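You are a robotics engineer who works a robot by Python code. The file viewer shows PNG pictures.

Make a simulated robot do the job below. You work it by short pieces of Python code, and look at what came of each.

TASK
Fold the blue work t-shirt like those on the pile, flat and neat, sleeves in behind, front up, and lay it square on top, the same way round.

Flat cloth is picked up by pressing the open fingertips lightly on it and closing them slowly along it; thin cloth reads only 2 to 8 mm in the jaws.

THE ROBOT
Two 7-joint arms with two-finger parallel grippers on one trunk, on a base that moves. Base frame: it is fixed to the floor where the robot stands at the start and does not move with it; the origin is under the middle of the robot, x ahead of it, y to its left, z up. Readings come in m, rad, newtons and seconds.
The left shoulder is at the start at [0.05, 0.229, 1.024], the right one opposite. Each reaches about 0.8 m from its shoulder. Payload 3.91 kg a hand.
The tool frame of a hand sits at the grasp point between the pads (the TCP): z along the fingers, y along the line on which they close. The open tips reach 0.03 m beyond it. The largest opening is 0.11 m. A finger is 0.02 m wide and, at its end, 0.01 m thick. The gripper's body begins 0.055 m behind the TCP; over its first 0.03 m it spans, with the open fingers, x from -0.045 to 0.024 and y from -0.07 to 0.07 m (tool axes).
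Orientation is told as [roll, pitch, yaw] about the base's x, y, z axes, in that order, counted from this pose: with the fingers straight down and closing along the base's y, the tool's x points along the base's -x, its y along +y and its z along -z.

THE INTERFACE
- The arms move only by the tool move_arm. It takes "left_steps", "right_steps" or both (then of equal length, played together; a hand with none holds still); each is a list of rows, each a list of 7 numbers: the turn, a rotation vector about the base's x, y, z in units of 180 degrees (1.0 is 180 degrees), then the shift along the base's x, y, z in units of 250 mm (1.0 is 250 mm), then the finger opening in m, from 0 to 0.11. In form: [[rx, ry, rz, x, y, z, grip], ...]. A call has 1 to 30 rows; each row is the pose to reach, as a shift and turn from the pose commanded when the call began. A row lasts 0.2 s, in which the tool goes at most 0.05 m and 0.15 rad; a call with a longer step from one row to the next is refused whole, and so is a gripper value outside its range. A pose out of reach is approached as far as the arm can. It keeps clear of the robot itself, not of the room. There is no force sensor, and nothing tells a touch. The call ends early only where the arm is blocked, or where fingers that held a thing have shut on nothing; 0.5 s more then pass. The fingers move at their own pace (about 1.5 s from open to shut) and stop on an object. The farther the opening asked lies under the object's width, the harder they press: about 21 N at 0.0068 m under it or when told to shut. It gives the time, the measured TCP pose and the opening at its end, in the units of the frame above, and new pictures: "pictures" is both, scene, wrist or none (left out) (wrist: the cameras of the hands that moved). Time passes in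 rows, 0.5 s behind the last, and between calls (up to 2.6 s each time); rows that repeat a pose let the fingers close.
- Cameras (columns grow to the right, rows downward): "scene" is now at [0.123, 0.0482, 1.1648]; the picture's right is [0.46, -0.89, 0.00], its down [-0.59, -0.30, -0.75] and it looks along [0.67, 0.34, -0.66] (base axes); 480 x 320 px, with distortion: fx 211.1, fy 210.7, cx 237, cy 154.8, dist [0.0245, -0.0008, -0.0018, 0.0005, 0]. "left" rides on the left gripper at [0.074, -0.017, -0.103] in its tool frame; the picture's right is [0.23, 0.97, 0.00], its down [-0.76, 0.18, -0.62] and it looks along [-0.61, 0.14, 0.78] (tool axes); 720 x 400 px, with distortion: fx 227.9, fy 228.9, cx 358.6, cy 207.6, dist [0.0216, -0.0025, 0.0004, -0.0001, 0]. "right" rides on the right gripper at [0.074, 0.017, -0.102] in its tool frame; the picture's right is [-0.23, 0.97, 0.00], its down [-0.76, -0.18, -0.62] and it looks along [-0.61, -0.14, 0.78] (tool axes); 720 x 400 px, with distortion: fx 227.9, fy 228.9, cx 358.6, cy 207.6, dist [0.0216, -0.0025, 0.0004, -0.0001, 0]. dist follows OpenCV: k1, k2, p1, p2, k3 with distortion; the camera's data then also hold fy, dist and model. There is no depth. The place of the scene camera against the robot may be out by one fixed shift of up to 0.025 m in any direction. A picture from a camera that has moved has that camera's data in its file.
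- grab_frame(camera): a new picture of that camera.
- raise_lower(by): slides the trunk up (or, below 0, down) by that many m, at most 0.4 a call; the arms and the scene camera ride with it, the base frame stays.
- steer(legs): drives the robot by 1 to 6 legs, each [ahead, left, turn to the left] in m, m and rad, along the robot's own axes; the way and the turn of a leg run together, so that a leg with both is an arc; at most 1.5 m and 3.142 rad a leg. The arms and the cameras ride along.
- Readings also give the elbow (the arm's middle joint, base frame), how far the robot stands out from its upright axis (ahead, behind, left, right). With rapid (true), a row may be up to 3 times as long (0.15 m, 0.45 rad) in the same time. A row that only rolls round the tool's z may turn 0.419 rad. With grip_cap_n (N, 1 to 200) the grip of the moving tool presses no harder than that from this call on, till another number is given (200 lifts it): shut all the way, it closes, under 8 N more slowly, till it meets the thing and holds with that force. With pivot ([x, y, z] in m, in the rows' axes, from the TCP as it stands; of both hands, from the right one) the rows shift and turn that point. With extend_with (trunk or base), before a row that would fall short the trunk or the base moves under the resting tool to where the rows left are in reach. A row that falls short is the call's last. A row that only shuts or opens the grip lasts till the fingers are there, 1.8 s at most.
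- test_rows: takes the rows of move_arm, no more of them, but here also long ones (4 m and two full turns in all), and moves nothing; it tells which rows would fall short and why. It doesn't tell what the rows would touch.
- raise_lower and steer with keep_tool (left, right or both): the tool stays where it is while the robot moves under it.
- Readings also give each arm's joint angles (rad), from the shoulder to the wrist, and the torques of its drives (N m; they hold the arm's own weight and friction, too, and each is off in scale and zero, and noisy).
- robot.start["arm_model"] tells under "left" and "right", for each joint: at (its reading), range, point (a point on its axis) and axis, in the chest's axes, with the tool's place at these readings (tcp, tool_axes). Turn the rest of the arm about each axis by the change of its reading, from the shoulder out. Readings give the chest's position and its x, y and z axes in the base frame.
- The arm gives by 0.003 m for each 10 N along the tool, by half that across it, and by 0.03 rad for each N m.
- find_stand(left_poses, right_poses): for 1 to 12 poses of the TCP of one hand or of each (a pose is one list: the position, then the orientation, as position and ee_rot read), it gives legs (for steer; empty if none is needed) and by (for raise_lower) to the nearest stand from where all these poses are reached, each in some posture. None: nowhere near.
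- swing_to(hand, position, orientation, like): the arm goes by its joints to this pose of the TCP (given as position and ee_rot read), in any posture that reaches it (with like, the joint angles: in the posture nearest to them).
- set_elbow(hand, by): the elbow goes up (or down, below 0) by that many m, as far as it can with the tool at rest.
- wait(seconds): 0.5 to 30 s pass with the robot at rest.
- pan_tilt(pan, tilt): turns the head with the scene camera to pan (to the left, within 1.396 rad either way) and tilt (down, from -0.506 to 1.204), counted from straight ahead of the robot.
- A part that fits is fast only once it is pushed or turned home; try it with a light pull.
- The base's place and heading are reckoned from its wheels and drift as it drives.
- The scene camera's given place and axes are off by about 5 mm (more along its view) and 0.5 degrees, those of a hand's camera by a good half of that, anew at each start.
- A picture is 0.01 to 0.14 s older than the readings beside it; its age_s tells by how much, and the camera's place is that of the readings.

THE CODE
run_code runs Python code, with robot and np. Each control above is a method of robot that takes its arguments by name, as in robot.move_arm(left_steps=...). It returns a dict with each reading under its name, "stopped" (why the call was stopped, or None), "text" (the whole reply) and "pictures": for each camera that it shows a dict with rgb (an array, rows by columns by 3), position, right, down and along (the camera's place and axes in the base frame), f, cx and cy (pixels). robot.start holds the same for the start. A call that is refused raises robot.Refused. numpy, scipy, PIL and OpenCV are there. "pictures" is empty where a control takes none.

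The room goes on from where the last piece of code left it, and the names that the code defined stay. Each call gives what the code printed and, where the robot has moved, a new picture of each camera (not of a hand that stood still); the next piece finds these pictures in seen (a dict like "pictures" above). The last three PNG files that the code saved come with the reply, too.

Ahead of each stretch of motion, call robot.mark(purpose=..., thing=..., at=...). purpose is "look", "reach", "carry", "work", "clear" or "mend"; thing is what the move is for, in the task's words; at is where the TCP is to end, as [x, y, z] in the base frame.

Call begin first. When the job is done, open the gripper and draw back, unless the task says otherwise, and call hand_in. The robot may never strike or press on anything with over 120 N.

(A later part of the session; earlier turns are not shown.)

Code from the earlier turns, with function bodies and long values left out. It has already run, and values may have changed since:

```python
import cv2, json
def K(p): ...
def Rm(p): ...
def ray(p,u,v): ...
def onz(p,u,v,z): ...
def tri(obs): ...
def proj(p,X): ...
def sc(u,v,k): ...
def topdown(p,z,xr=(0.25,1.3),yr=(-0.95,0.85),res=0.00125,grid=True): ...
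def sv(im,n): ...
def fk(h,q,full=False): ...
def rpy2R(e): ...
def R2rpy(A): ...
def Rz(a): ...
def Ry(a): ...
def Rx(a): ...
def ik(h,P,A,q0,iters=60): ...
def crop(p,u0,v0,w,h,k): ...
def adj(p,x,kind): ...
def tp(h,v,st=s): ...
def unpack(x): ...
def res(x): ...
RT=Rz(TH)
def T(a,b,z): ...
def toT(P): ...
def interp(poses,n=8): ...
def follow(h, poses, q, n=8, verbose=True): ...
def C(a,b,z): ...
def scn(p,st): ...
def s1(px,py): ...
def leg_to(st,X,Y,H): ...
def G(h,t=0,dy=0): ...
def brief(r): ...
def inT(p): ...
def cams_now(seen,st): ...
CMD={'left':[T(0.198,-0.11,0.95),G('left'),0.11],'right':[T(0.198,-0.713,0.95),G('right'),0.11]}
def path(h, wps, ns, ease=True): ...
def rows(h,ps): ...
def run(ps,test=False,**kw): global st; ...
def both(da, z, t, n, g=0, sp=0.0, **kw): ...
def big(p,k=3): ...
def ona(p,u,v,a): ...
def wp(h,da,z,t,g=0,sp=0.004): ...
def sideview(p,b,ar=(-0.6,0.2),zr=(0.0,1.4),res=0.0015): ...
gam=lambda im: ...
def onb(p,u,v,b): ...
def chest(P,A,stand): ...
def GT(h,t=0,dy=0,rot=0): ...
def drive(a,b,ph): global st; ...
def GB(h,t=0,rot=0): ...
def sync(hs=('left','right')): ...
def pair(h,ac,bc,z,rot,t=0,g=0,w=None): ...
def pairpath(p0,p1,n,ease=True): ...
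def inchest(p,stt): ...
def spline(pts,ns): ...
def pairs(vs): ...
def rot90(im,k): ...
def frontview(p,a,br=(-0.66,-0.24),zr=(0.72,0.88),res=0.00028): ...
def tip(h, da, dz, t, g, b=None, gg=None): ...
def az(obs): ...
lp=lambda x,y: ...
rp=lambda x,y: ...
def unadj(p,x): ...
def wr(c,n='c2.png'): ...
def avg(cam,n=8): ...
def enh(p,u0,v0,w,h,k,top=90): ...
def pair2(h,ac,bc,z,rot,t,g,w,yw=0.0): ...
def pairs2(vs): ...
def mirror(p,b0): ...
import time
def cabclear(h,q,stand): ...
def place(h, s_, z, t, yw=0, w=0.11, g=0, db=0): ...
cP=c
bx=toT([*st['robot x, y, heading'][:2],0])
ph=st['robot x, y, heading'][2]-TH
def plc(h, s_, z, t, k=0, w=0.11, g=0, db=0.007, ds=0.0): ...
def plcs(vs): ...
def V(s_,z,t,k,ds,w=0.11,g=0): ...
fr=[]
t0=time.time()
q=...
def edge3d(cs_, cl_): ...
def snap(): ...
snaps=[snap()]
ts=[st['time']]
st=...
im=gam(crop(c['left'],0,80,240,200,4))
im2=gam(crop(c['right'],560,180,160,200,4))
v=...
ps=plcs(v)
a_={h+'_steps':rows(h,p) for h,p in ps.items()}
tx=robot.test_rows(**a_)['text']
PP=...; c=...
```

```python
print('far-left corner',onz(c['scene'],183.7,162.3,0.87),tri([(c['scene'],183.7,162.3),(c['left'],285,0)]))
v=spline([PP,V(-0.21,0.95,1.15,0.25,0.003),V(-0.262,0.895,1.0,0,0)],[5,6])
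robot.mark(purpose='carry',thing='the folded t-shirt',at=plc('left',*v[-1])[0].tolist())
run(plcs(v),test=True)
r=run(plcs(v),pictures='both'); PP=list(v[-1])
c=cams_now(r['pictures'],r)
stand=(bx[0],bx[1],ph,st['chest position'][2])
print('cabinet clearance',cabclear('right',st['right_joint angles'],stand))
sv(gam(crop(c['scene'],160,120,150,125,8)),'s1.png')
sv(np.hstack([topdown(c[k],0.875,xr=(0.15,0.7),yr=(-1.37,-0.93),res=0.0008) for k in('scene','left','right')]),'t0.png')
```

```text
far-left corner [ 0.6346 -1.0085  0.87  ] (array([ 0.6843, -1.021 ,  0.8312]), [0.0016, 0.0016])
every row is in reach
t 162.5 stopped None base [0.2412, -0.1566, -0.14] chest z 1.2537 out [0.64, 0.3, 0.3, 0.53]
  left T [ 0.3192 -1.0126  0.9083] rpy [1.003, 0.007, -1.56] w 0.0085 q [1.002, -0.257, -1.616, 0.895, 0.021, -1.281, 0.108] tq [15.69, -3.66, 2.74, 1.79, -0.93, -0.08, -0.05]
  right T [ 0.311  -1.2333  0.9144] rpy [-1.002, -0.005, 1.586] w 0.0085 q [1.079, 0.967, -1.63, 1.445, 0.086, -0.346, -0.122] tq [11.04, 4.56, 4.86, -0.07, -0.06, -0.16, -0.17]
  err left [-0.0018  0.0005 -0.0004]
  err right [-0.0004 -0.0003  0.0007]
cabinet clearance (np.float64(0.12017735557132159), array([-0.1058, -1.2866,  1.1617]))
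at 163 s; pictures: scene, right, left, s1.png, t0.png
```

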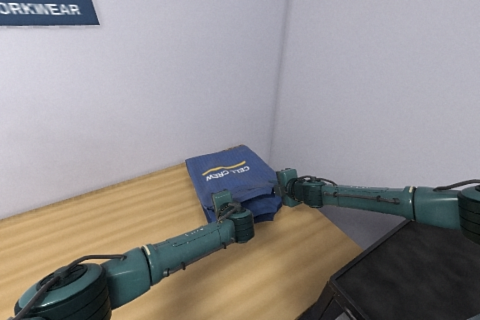

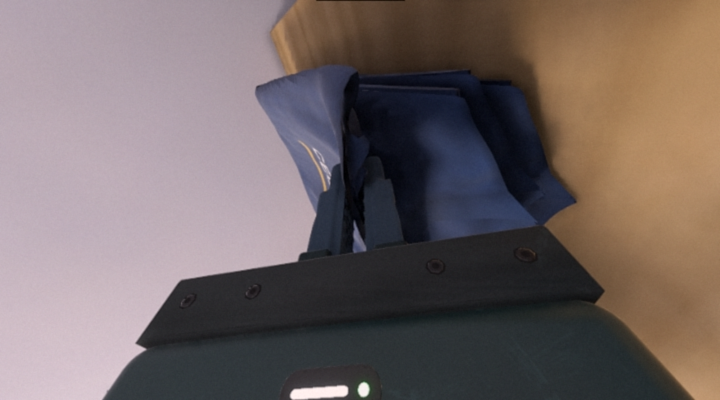

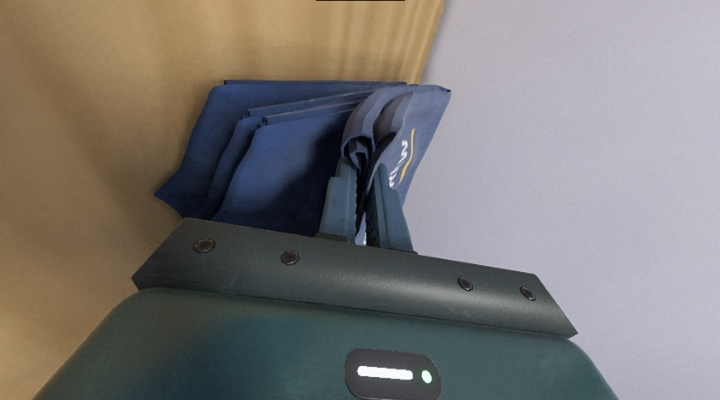

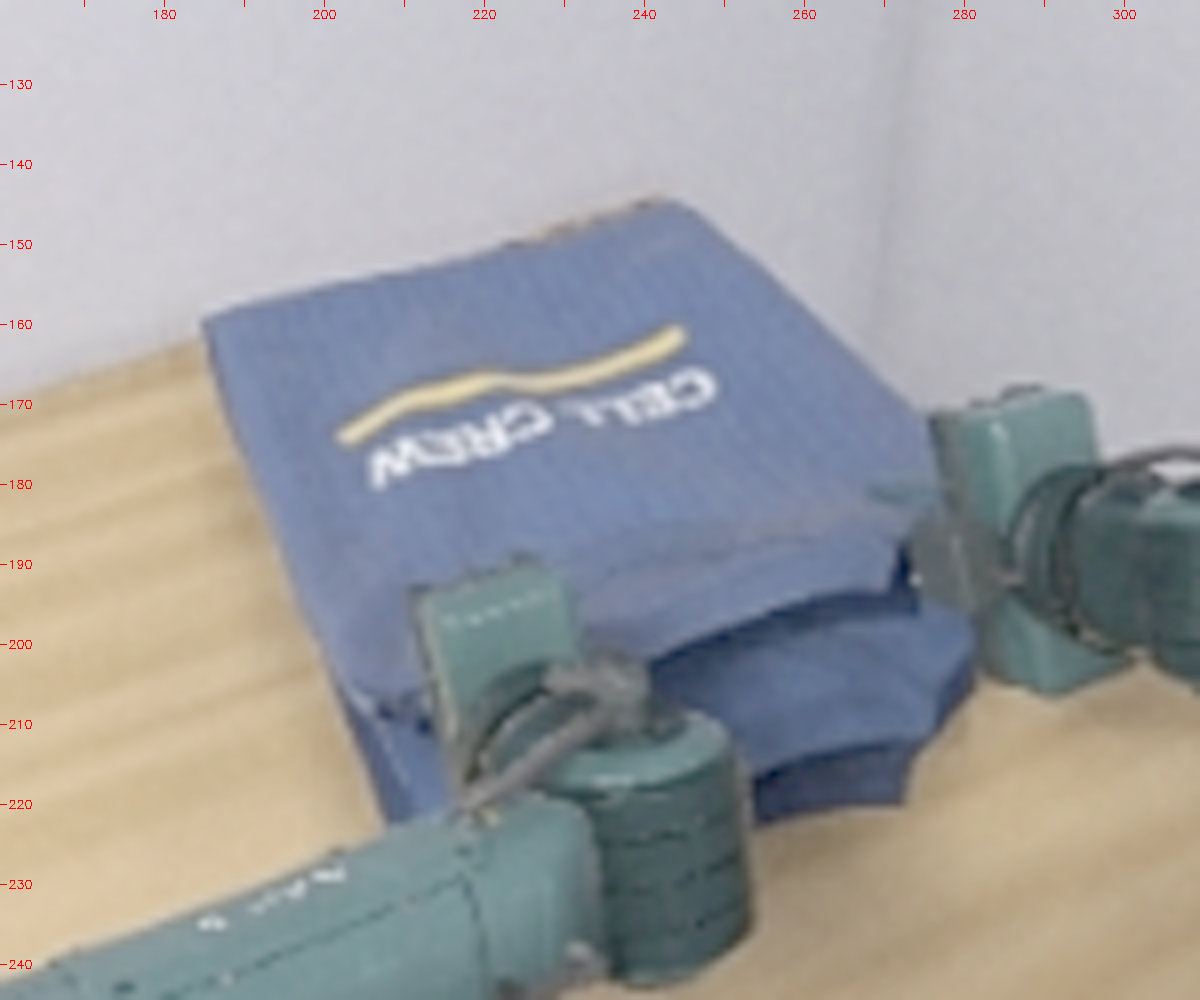

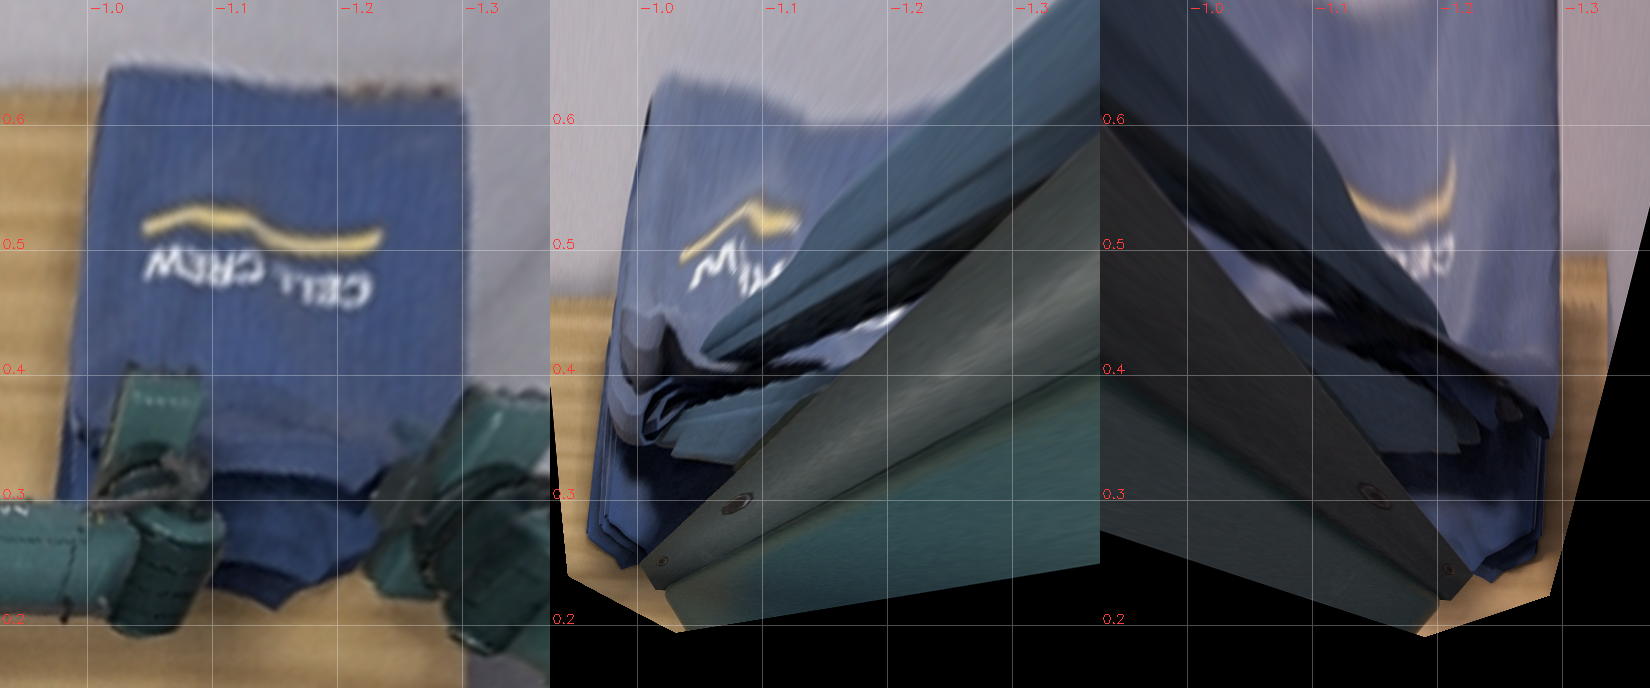

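```python
END=[-0.293,0.876,1.08,0,0.104,0,0.013,0.001]
v=spline([PP,END],[7])
run(plcs(v),test=True)
robot.mark(purpose='carry',thing='the folded t-shirt',at=plc('left',*END)[0].tolist())
r=run(plcs(v),pictures='both'); PP=END
c=cams_now(r['pictures'],r)
print('cabinet clearance',cabclear('right',st['right_joint angles'],stand))
sv(gam(crop(c['scene'],160,120,150,125,8)),'s1.png')
sv(gam(np.hstack([rot90(crop(c['left'],180,60,290,180,3),1),rot90(crop(c['right'],240,50,290,190,3),-1)])),'c2.png')
sv(np.hstack([topdown(cP['scene'],0.857,xr=(0.15,0.7),yr=(-1.37,-0.93),res=0.0007),topdown(c['scene'],0.877,xr=(0.15,0.7),yr=(-1.37,-0.93),res=0.0007)]),'t0.png')
```

```text
every row is in reach
t 164.6 stopped None base [0.2412, -0.1566, -0.14] chest z 1.2537 out [0.61, 0.3, 0.3, 0.54]
  left T [ 0.2867 -1.0104  0.8878] rpy [1.084, 0.003, -1.564] w 0.0085 q [0.93, -0.26, -1.691, 0.939, -0.103, -1.346, 0.22] tq [13.45, -4.25, 2.52, 1.9, -0.97, -0.18, -0.04]
  right T [ 0.2794 -1.2189  0.8932] rpy [-1.086, -0.009, 1.588] w 0.0085 q [0.785, 0.998, -1.37, 1.531, -0.293, -0.384, 0.082] tq [8.87, 6.66, 5.33, 0.91, -0.32, -0.11, -0.14]
  err left [-0.0012  0.0001  0.0002]
  err right [-0.0009 -0.0004  0.0006]
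cabinet clearance (np.float64(0.07078736648901168), array([-0.1421, -1.2842,  1.126 ]))
at 165 s; pictures: scene, right, left, s1.png, c2.png, t0.png
```

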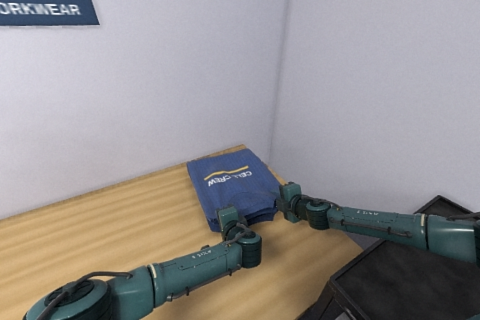

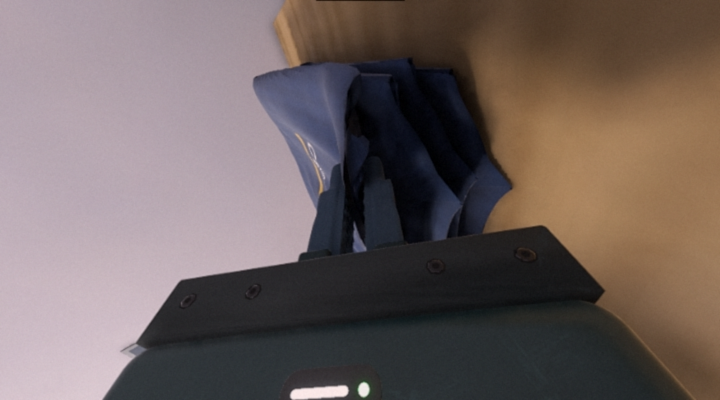

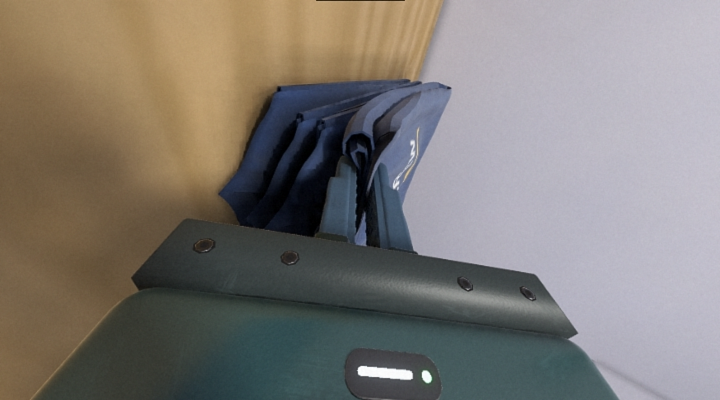

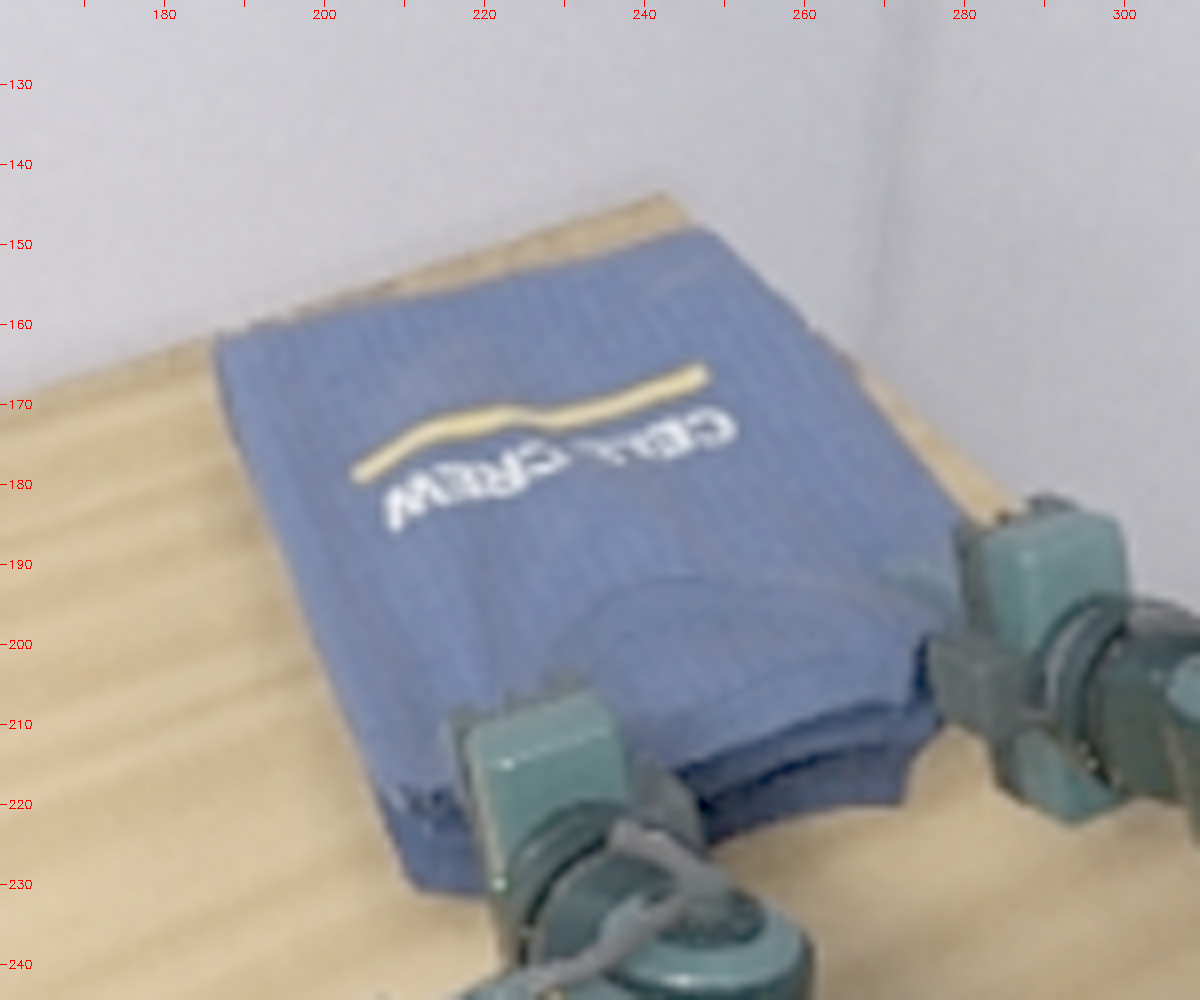

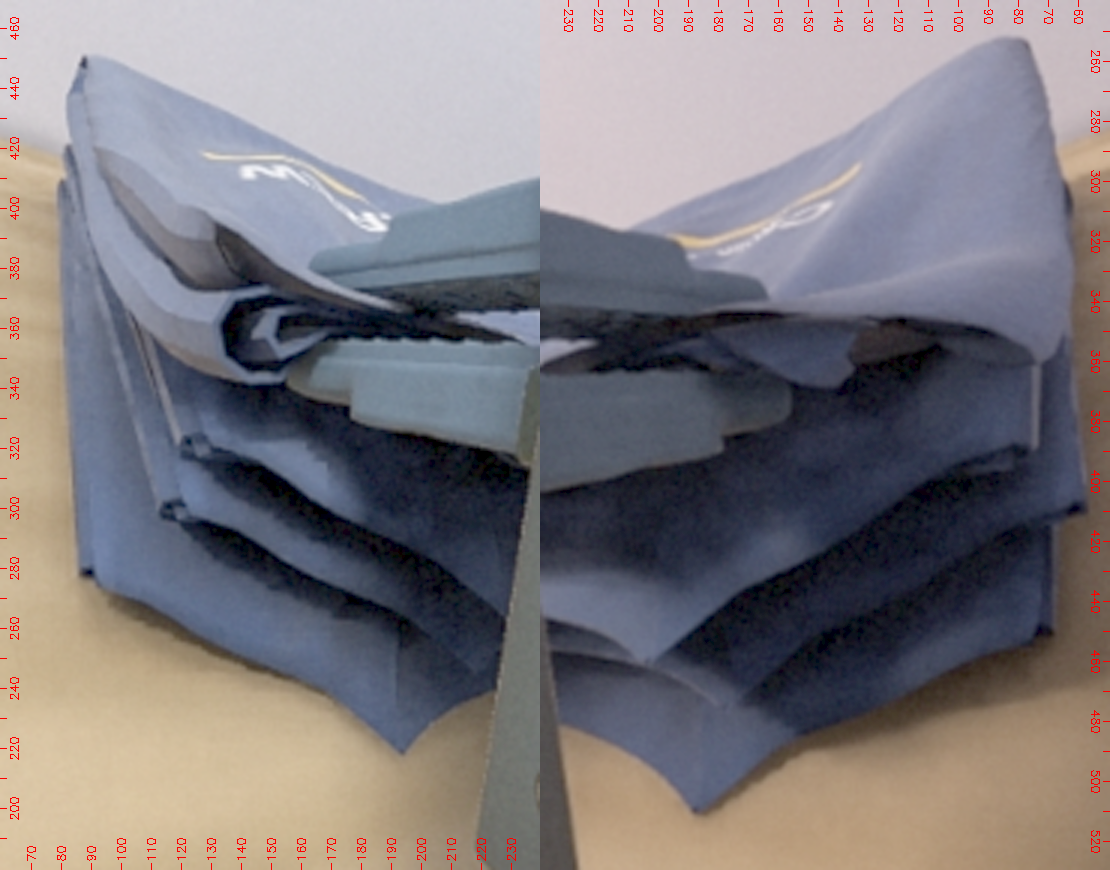

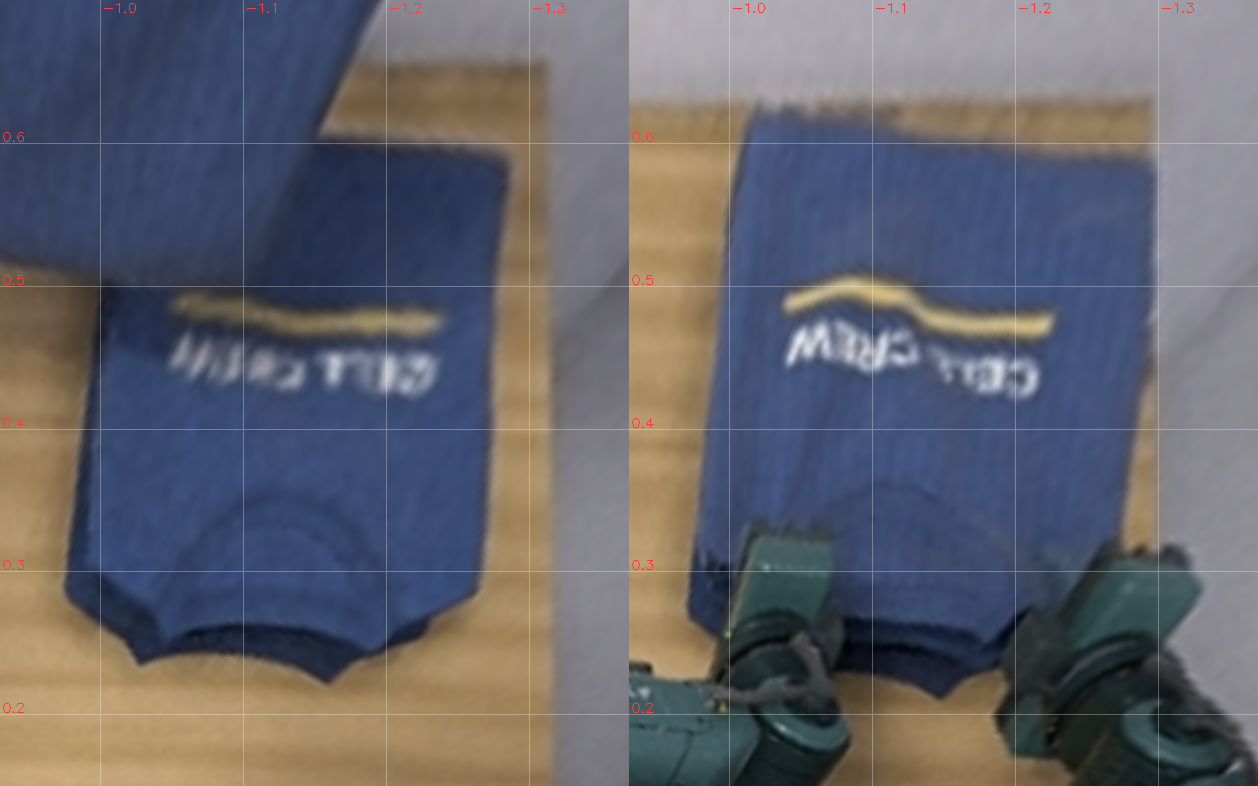

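```python
for a_ in(0.45,0.52,0.59): print(ona(c['right'],253,80,a_),ona(c['left'],451,88,a_))
E2=[-0.295,0.873,1.08,0,0.104,0,0.007,0.002]
robot.mark(purpose='carry',thing='the folded t-shirt',at=plc('left',*E2)[0].tolist())
r=run(plcs(spline([PP,E2],[3])))
v=spline([E2,[-0.297,0.878,1.06,0,0.104,0.026,0.007,0.002],[-0.325,0.882,1.0,0,0.104,0.034,0.007,0.002],[-0.36,0.90,0.92,0,0.106,0.04,0.007,0.002],[-0.385,0.95,0.85,0,0.115,0.04,0.007,0.002]],[3,4,4,4])
run(plcs(v),test=True)
qq=np.array(st['right_joint angles'])
for x_ in v[2::3]:
    P_,A_,_=plc('right',*x_); qq,e,er=ik('right',*chest(toT(P_),RT.T@A_,stand),qq,9); print(cabclear('right',qq,stand))
robot.mark(purpose='clear',thing='the folded t-shirt',at=plc('left',*v[-1])[0].tolist())
r=run(plcs(v),pictures='both'); PP=list(v[-1])
c=cams_now(r['pictures'],r); cR=c
print('cabinet clearance',cabclear('right',st['right_joint angles'],stand))
sv(gam(crop(c['scene'],160,120,150,125,8)),'s1.png')
sv(gam(np.hstack([rot90(crop(c['left'],200,50,240,200,4),1),rot90(crop(c['right'],280,40,240,210,4),-1)])),'c2.png')
sv(np.hstack([topdown(cP['scene'],0.857,xr=(0.15,0.7),yr=(-1.37,-0.93),res=0.0007),topdown(c['scene'],0.877,xr=(0.15,0.7),yr=(-1.37,-0.93),res=0.0007)]),'t0.png')
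```

```text
[ 0.45   -1.2882  0.905 ] [ 0.45   -0.9788  0.8931]
[ 0.52   -1.2888  0.8998] [ 0.52   -0.9922  0.8854]
[ 0.59   -1.2895  0.8946] [ 0.59   -1.0056  0.8777]
t 165.7 stopped None base [0.2412, -0.1566, -0.14] chest z 1.2538 out [0.61, 0.3, 0.3, 0.54]
  left T [ 0.283  -1.0158  0.8846] rpy [1.084, 0.003, -1.562] w 0.0085 q [0.92, -0.288, -1.695, 0.899, -0.108, -1.337, 0.225] tq [13.29, -4.39, 2.34, 1.98, -1.06, -0.12, -0.03]
  right T [ 0.2772 -1.2243  0.8905] rpy [-1.086, -0.009, 1.588] w 0.0085 q [0.768, 1.002, -1.354, 1.518, -0.316, -0.365, 0.096] tq [9.45, 7.25, 4.74, 1.4, -0.13, -0.32, -0.22]
  err left [-0.0015  0.0004 -0.    ]
  err right [-0.0006 -0.      0.0009]
every row is in reach
(np.float64(0.07707125175986484), array([-0.1405, -1.2875,  1.1341]))
(np.float64(0.08105864822187082), array([-0.1503, -1.2955,  1.1481]))
(np.float64(0.08731717680172939), array([-0.1649, -1.3048,  1.1678]))
(np.float64(0.10347385782491256), array([-0.1823, -1.3132,  1.1924]))
(np.float64(0.13765895985876828), array([-0.2058, -1.3191,  1.2207]))
t 169.3 stopped None base [0.2412, -0.1566, -0.14] chest z 1.2545 out [0.53, 0.3, 0.3, 0.59]
  left T [ 0.1987 -0.9979  0.9673] rpy [0.853, 0.011, -1.565] w 0.0391 q [0.976, -0.176, -1.539, 1.456, 0.12, -1.751, 0.063] tq [13.06, -3.8, 3.32, 2.61, -1.07, -0.13, -0.02]
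  right T [ 0.1896 -1.2279  0.9728] rpy [-0.852, -0.007, 1.588] w 0.0406 q [1.157, 1.367, -1.644, 1.979, 0.478, -0.534, -0.475] tq [6.17, 3.99, 5.3, -0.03, -0.34, 0.33, -0.16]
  err left [-0.0008  0.0005  0.    ]
  err right [-0.0015  0.0005  0.0005]
cabinet clearance (np.float64(0.13534321496826268), array([-0.2104, -1.3191,  1.2192]))
at 169 s; pictures: scene, right, left, s1.png, c2.png, t0.png
```

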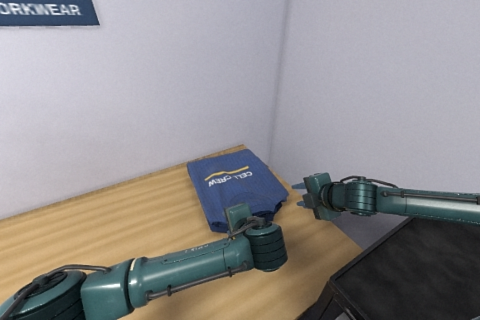

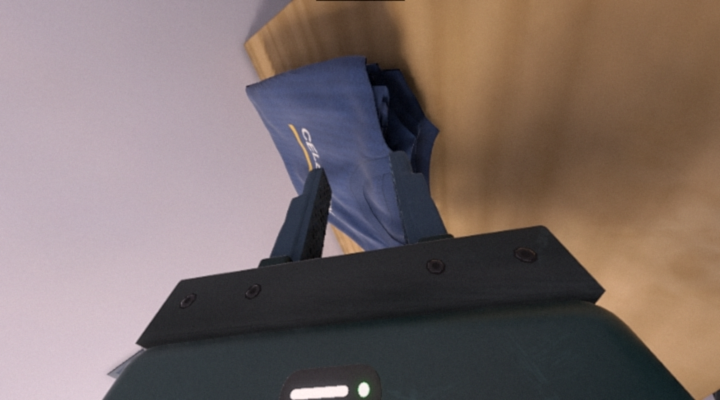

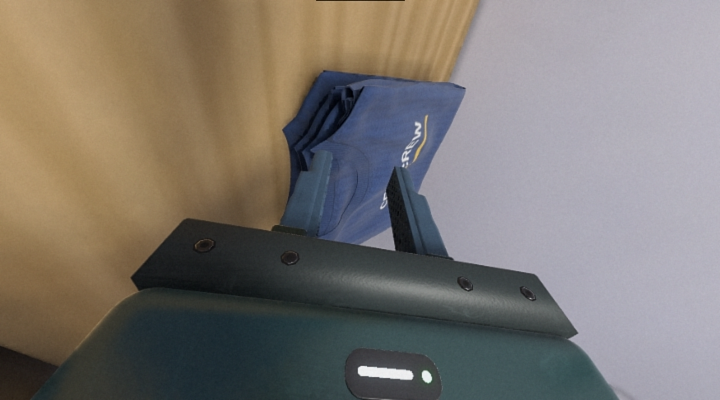

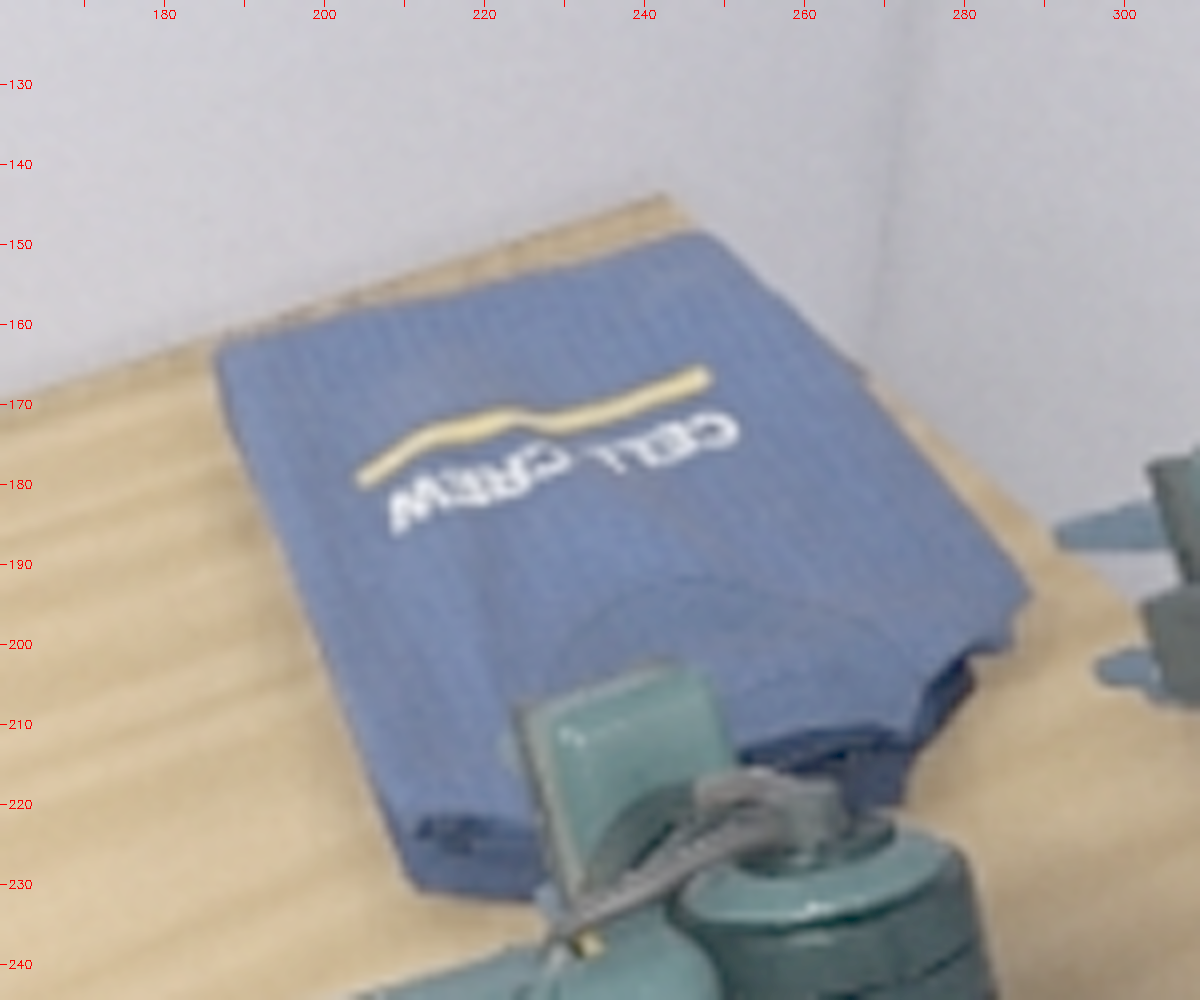

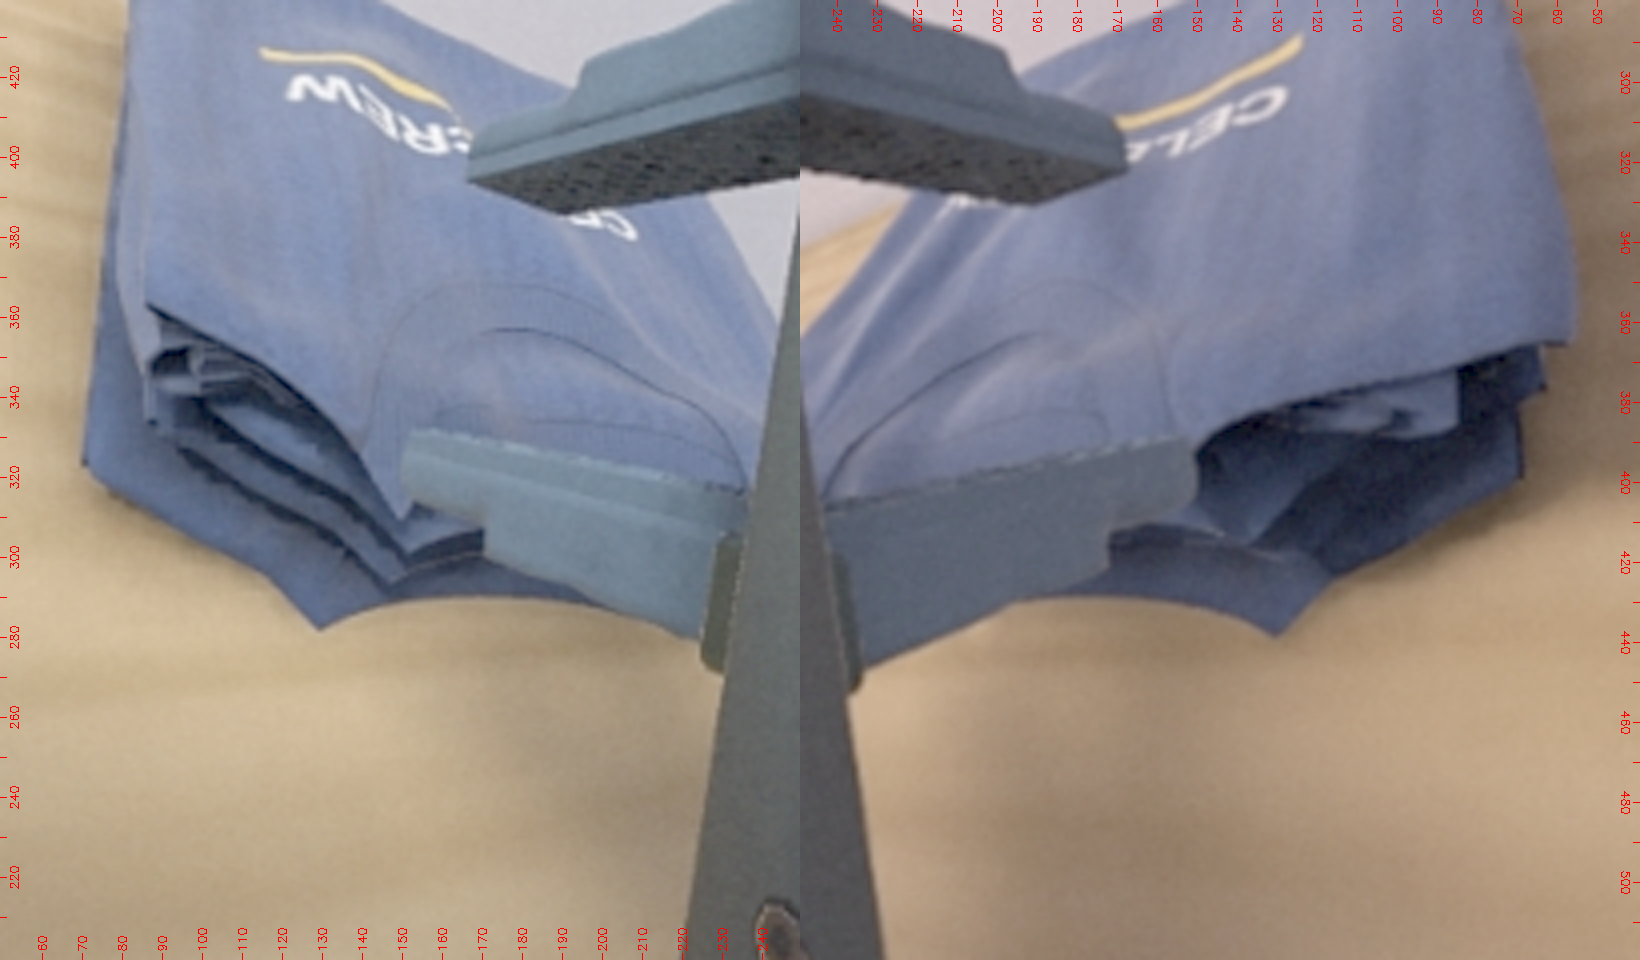

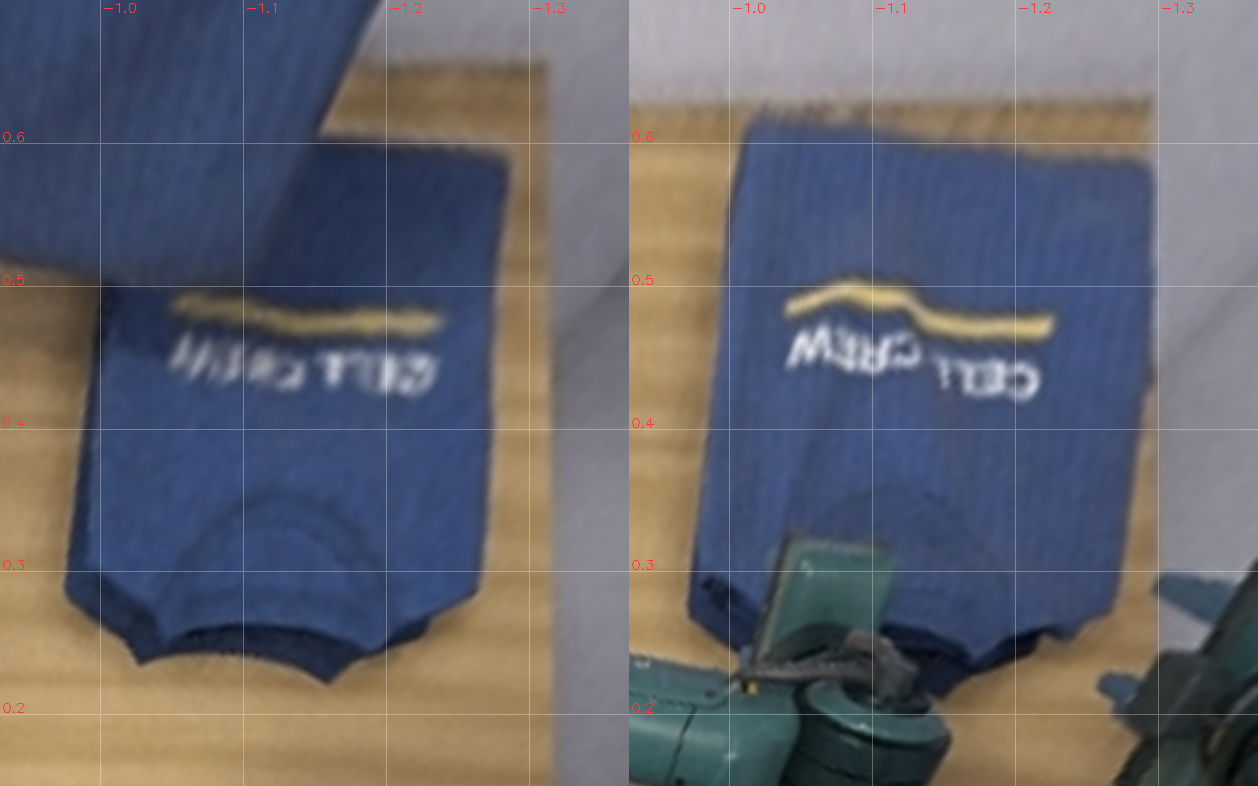

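```python
print({h:(toT(CMD[h][0]) if not isinstance(CMD[h],dict) else CMD[h]) for h in CMD})
print(CMD)
print(st.keys() if hasattr(st,'keys') else st)
```

```text
{'left': array([ 0.1995, -0.9983,  0.9673]), 'right': array([ 0.1911, -1.2284,  0.9723])}
{'left': [array([ 0.6694, -0.34  ,  0.9673]), array([[-0.013 ,  0.6599,  0.7512],
       [ 0.9999,  0.0086,  0.0098],
       [-0.    ,  0.7513, -0.66  ]]), np.float64(0.04)], 'right': [array([ 0.6824, -0.5698,  0.9723]), array([[ 0.013 , -0.6599,  0.7512],
       [-0.9999, -0.0086,  0.0098],
       [-0.    , -0.7513, -0.66  ]]), np.float64(0.04)]}
dict_keys(['stopped', 'text', 'time', 'left_position', 'left_ee_rot', 'left_gripper_width', 'left_joint angles', 'left_joint torques', 'left_elbow', 'right_position', 'right_ee_rot', 'right_gripper_width', 'right_joint angles', 'right_joint torques', 'right_elbow', "left joints allow a turn about the tool's z of", "right joints allow a turn about the tool's z of", 'trunk travel left (down, up)', 'robot x, y, heading', 'stands out', 'chest position', 'chest axes', 'head pan, tilt', 'pictures'])
at 169 s; pictures: none, as the robot has not moved
```

```python
pl=path('left',[(T(0.15,-0.88,1.08),CMD['left'][1],0.09)],[6])
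pr=path('right',[(T(0.17,-1.25,1.10),CMD['right'][1],0.09)],[6])
run({'left':pl,'right':pr},test=True)
print(st['right_elbow'], toT(st['right_elbow']), toT(st['left_elbow']))
```

```text
every row is in reach
[0.2919, -0.6959, 1.22] [-0.2094 -1.3177  1.22  ] [ 0.1181 -0.6925  1.0862]
at 169 s; pictures: scene
```

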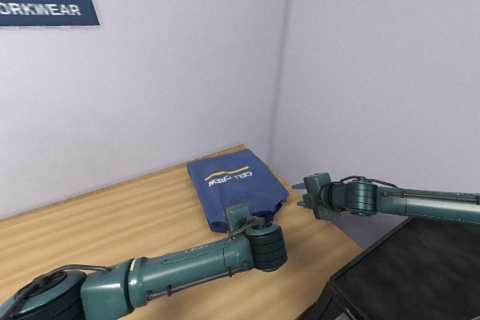

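```python
robot.mark(purpose='clear',thing='blue work t-shirt',at=[float(v) for v in T(0.15,-0.88,1.08)])
r=run({'left':pl,'right':pr},pictures='both')
from PIL import Image
im=r['pictures']['scene']['rgb']
Image.fromarray(im[120:260,160:330]).resize((170*6,140*6),Image.LANCZOS).save('final_scene.png')
```

```text
t 171.7 stopped None base [0.2412, -0.1566, -0.14] chest z 1.2559 out [0.54, 0.3, 0.3, 0.6]
  left T [ 0.1494 -0.8806  1.0808] rpy [0.852, 0.001, -1.564] w 0.0897 q [1.473, 0.068, -1.684, 2.131, 0.703, -2.009, 0.497] tq [12.74, -0.47, 3.88, 0.66, -0.77, -0.35, -0.03]
  right T [ 0.1693 -1.2497  1.1003] rpy [-0.852, -0.005, 1.586] w 0.0904 q [1.4, 1.564, -1.506, 2.115, 1.059, -0.721, -0.944] tq [5.1, 2.65, 5.48, -0.46, -0.25, 0.45, -0.19]
  err left [-0.0006 -0.0006  0.0008]
  err right [-0.0007  0.0003  0.0003]
at 172 s; pictures: scene, right, left, final_scene.png
```

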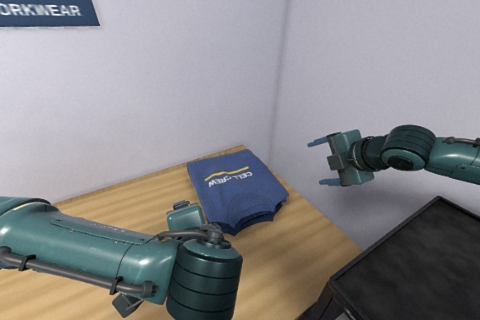

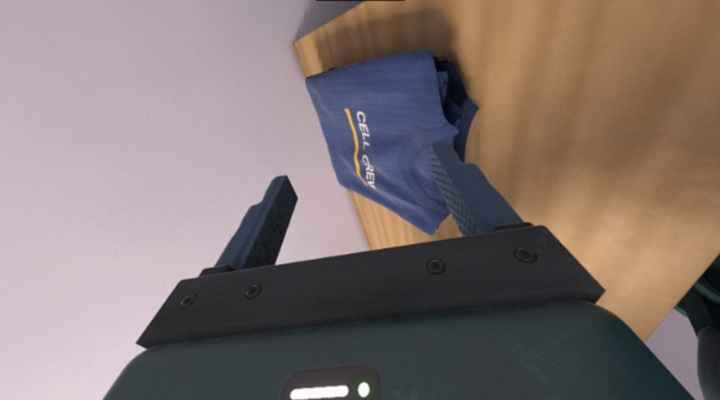

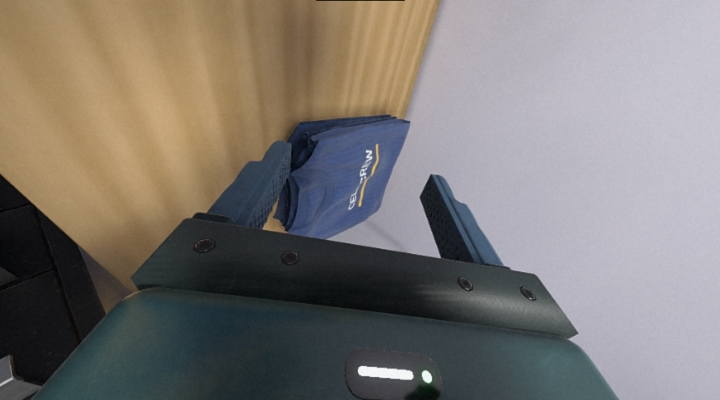

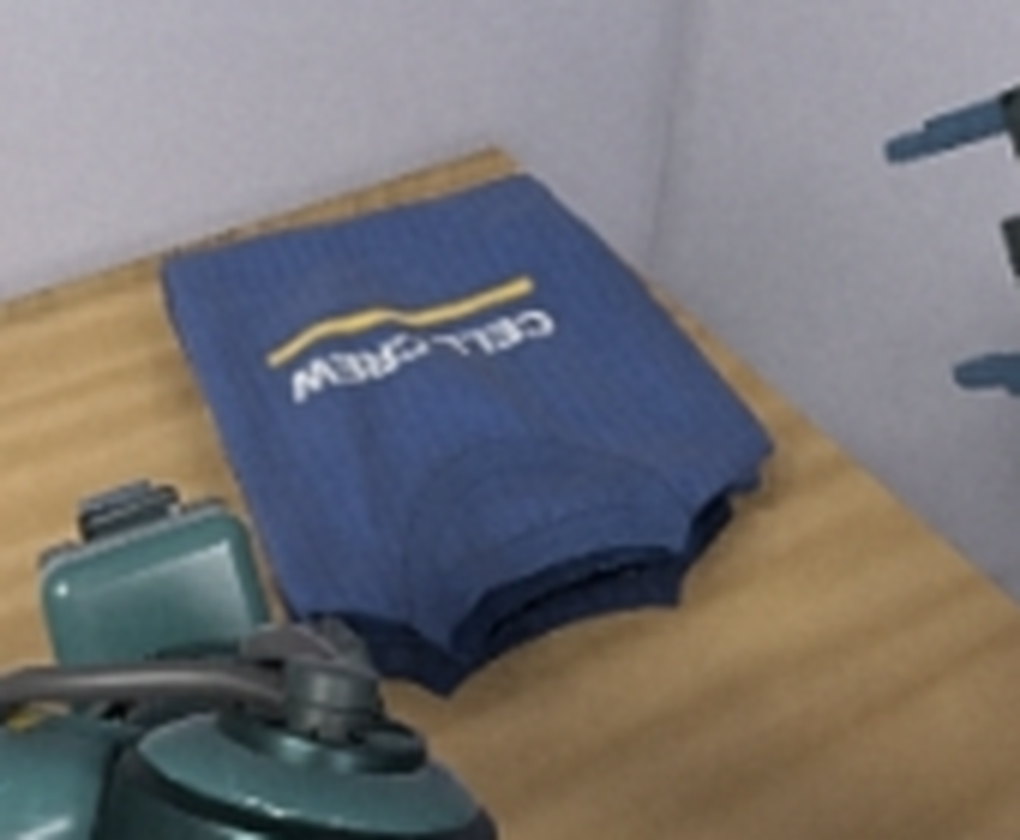

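```python
a=seen['right']['rgb']; b=seen['left']['rgb']
def g_(x): return (255*(x/255.)**0.7).astype(np.uint8)
Image.fromarray(g_(a[30:250,280:500])).resize((880,880),Image.LANCZOS).save('fr.png')
Image.fromarray(g_(b[95:255,260:430])).resize((1020,960),Image.LANCZOS).save('fl.png')
```

```text
at 172 s; pictures: fr.png, fl.png
```

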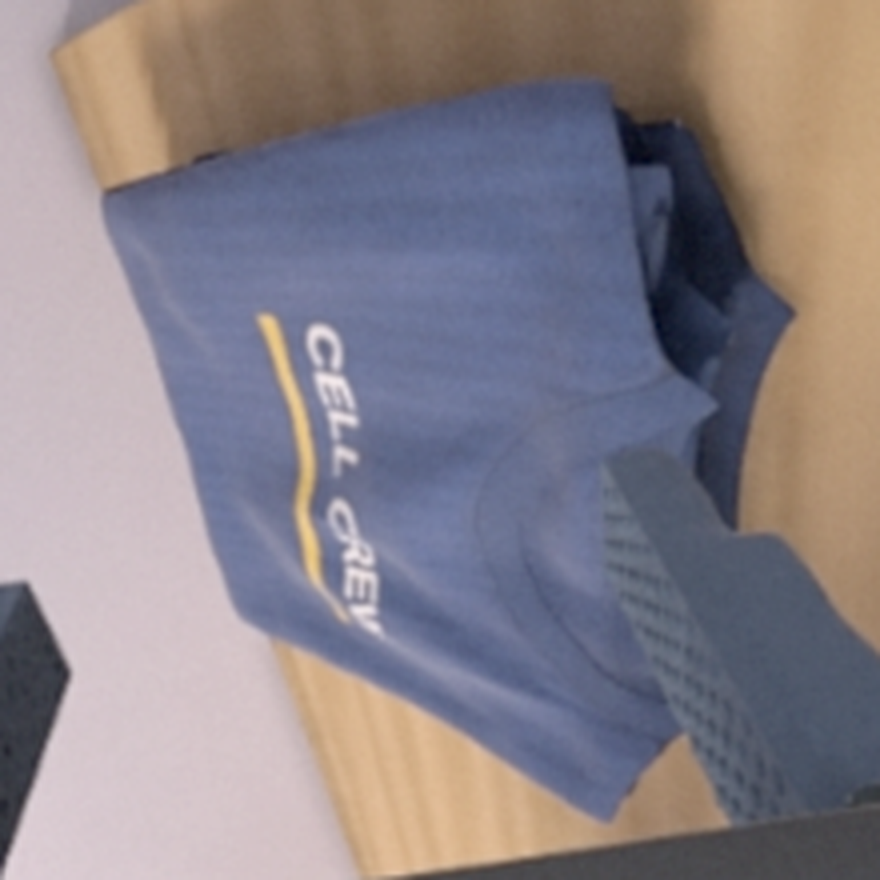

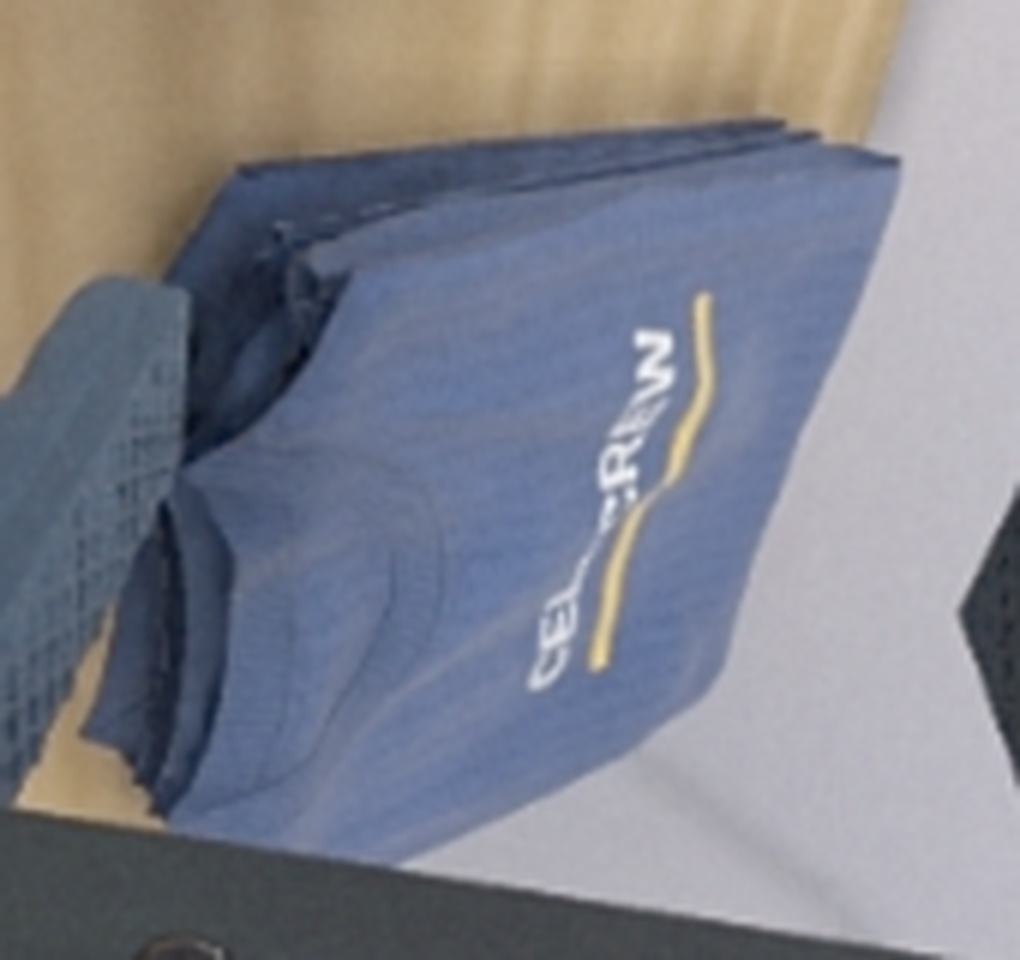

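```python
import cv2
def rays(c,px):
    K=np.array([[c['f'],0,c['cx']],[0,c.get('fy',c['f']),c['cy']],[0,0,1.]])
    u=cv2.undistortPoints(np.array(px,float).reshape(-1,1,2),K,np.array(c.get('dist',[0]*5),float)).reshape(-1,2)
    d=u[:,:1]*np.array(c['right'])+u[:,1:]*np.array(c['down'])+np.array(c['along'])
    return np.array(c['position']),d/np.linalg.norm(d,axis=1,keepdims=True)
def tri(obs):
    A=np.zeros((3,3));bb=np.zeros(3)
    for c,p in obs:
        o,d=rays(c,[p]);d=d[0];M=np.eye(3)-np.outer(d,d);A+=M;bb+=M@o
    X=np.linalg.solve(A,bb)
    res=[np.linalg.norm(np.cross(X-rays(c,[p])[0],rays(c,[p])[1][0])) for c,p in obs]
    return toT(X),np.round(res,4)
S,L,Rr=seen['scene'],seen['left'],seen['right']
s=lambda x,y:(160+x/6-0.5,120+y/6-0.5)
l=lambda x,y:(260+x/6-0.5,95+y/6-0.5)
rr=lambda x,y:(280+x/4-0.5,30+y/4-0.5)
for n,o in {'bar right end':[(S,s(531,285)),(L,l(598,668)),(Rr,rr(266,316))],
 'bar left end':[(S,s(270,360)),(L,l(703,294)),(Rr,rr(346,618))],
 'bar crest L':[(S,s(325,328)),(L,l(706,385)),(Rr,rr(314,575))],
 'bar crest R':[(S,s(380,315)),(L,l(673,478)),(Rr,rr(303,510))],
 'bar valley':[(S,s(420,321)),(L,l(635,520)),(Rr,rr(307,470))],
 'far right':[(S,s(528,175)),(L,l(718,685)),(Rr,rr(104,198))],
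 'far left':[(S,s(163,260)),(L,l(900,162)),(Rr,rr(240,618))],
 'right shoulder':[(S,s(773,447)),(Rr,rr(610,84))],
 'left shoulder':[(L,l(355,270)),(Rr,rr(612,822))],
 'collar tip R':[(S,s(686,550)),(L,l(165,815)),(Rr,rr(717,405))],
 'collar tip L':[(S,s(447,648)),(L,l(180,470))]}.items(): print(n,*tri(o))
```

```text
bar right end [ 0.478  -1.2224  0.8704] [0.0091 0.0032 0.0103]
bar left end [ 0.4968 -1.037   0.8677] [0.0059 0.004  0.0082]
bar crest L [ 0.4981 -1.0746  0.8783] [0.0066 0.0031 0.0094]
bar crest R [ 0.4935 -1.1159  0.8759] [0.0081 0.0042 0.0088]
bar valley [ 0.4837 -1.1391  0.8692] [0.0086 0.0042 0.0107]
far right [ 0.5833 -1.288   0.8789] [0.0101 0.0019 0.0097]
far left [ 0.6231 -1.0094  0.8729] [0.0044 0.0057 0.01  ]
right shoulder [ 0.3005 -1.2825  0.8346] [0.0047 0.0047]
left shoulder [ 0.3019 -0.9735  0.8833] [0.0038 0.0038]
collar tip R [ 0.2536 -1.1791  0.8515] [0.0055 0.0034 0.0061]
collar tip L [ 0.2479 -1.0221  0.8729] [0.0003 0.0003]
at 172 s; pictures: none, as the robot has not moved
```

Request:
hand_in()

```text
Handed in.
```

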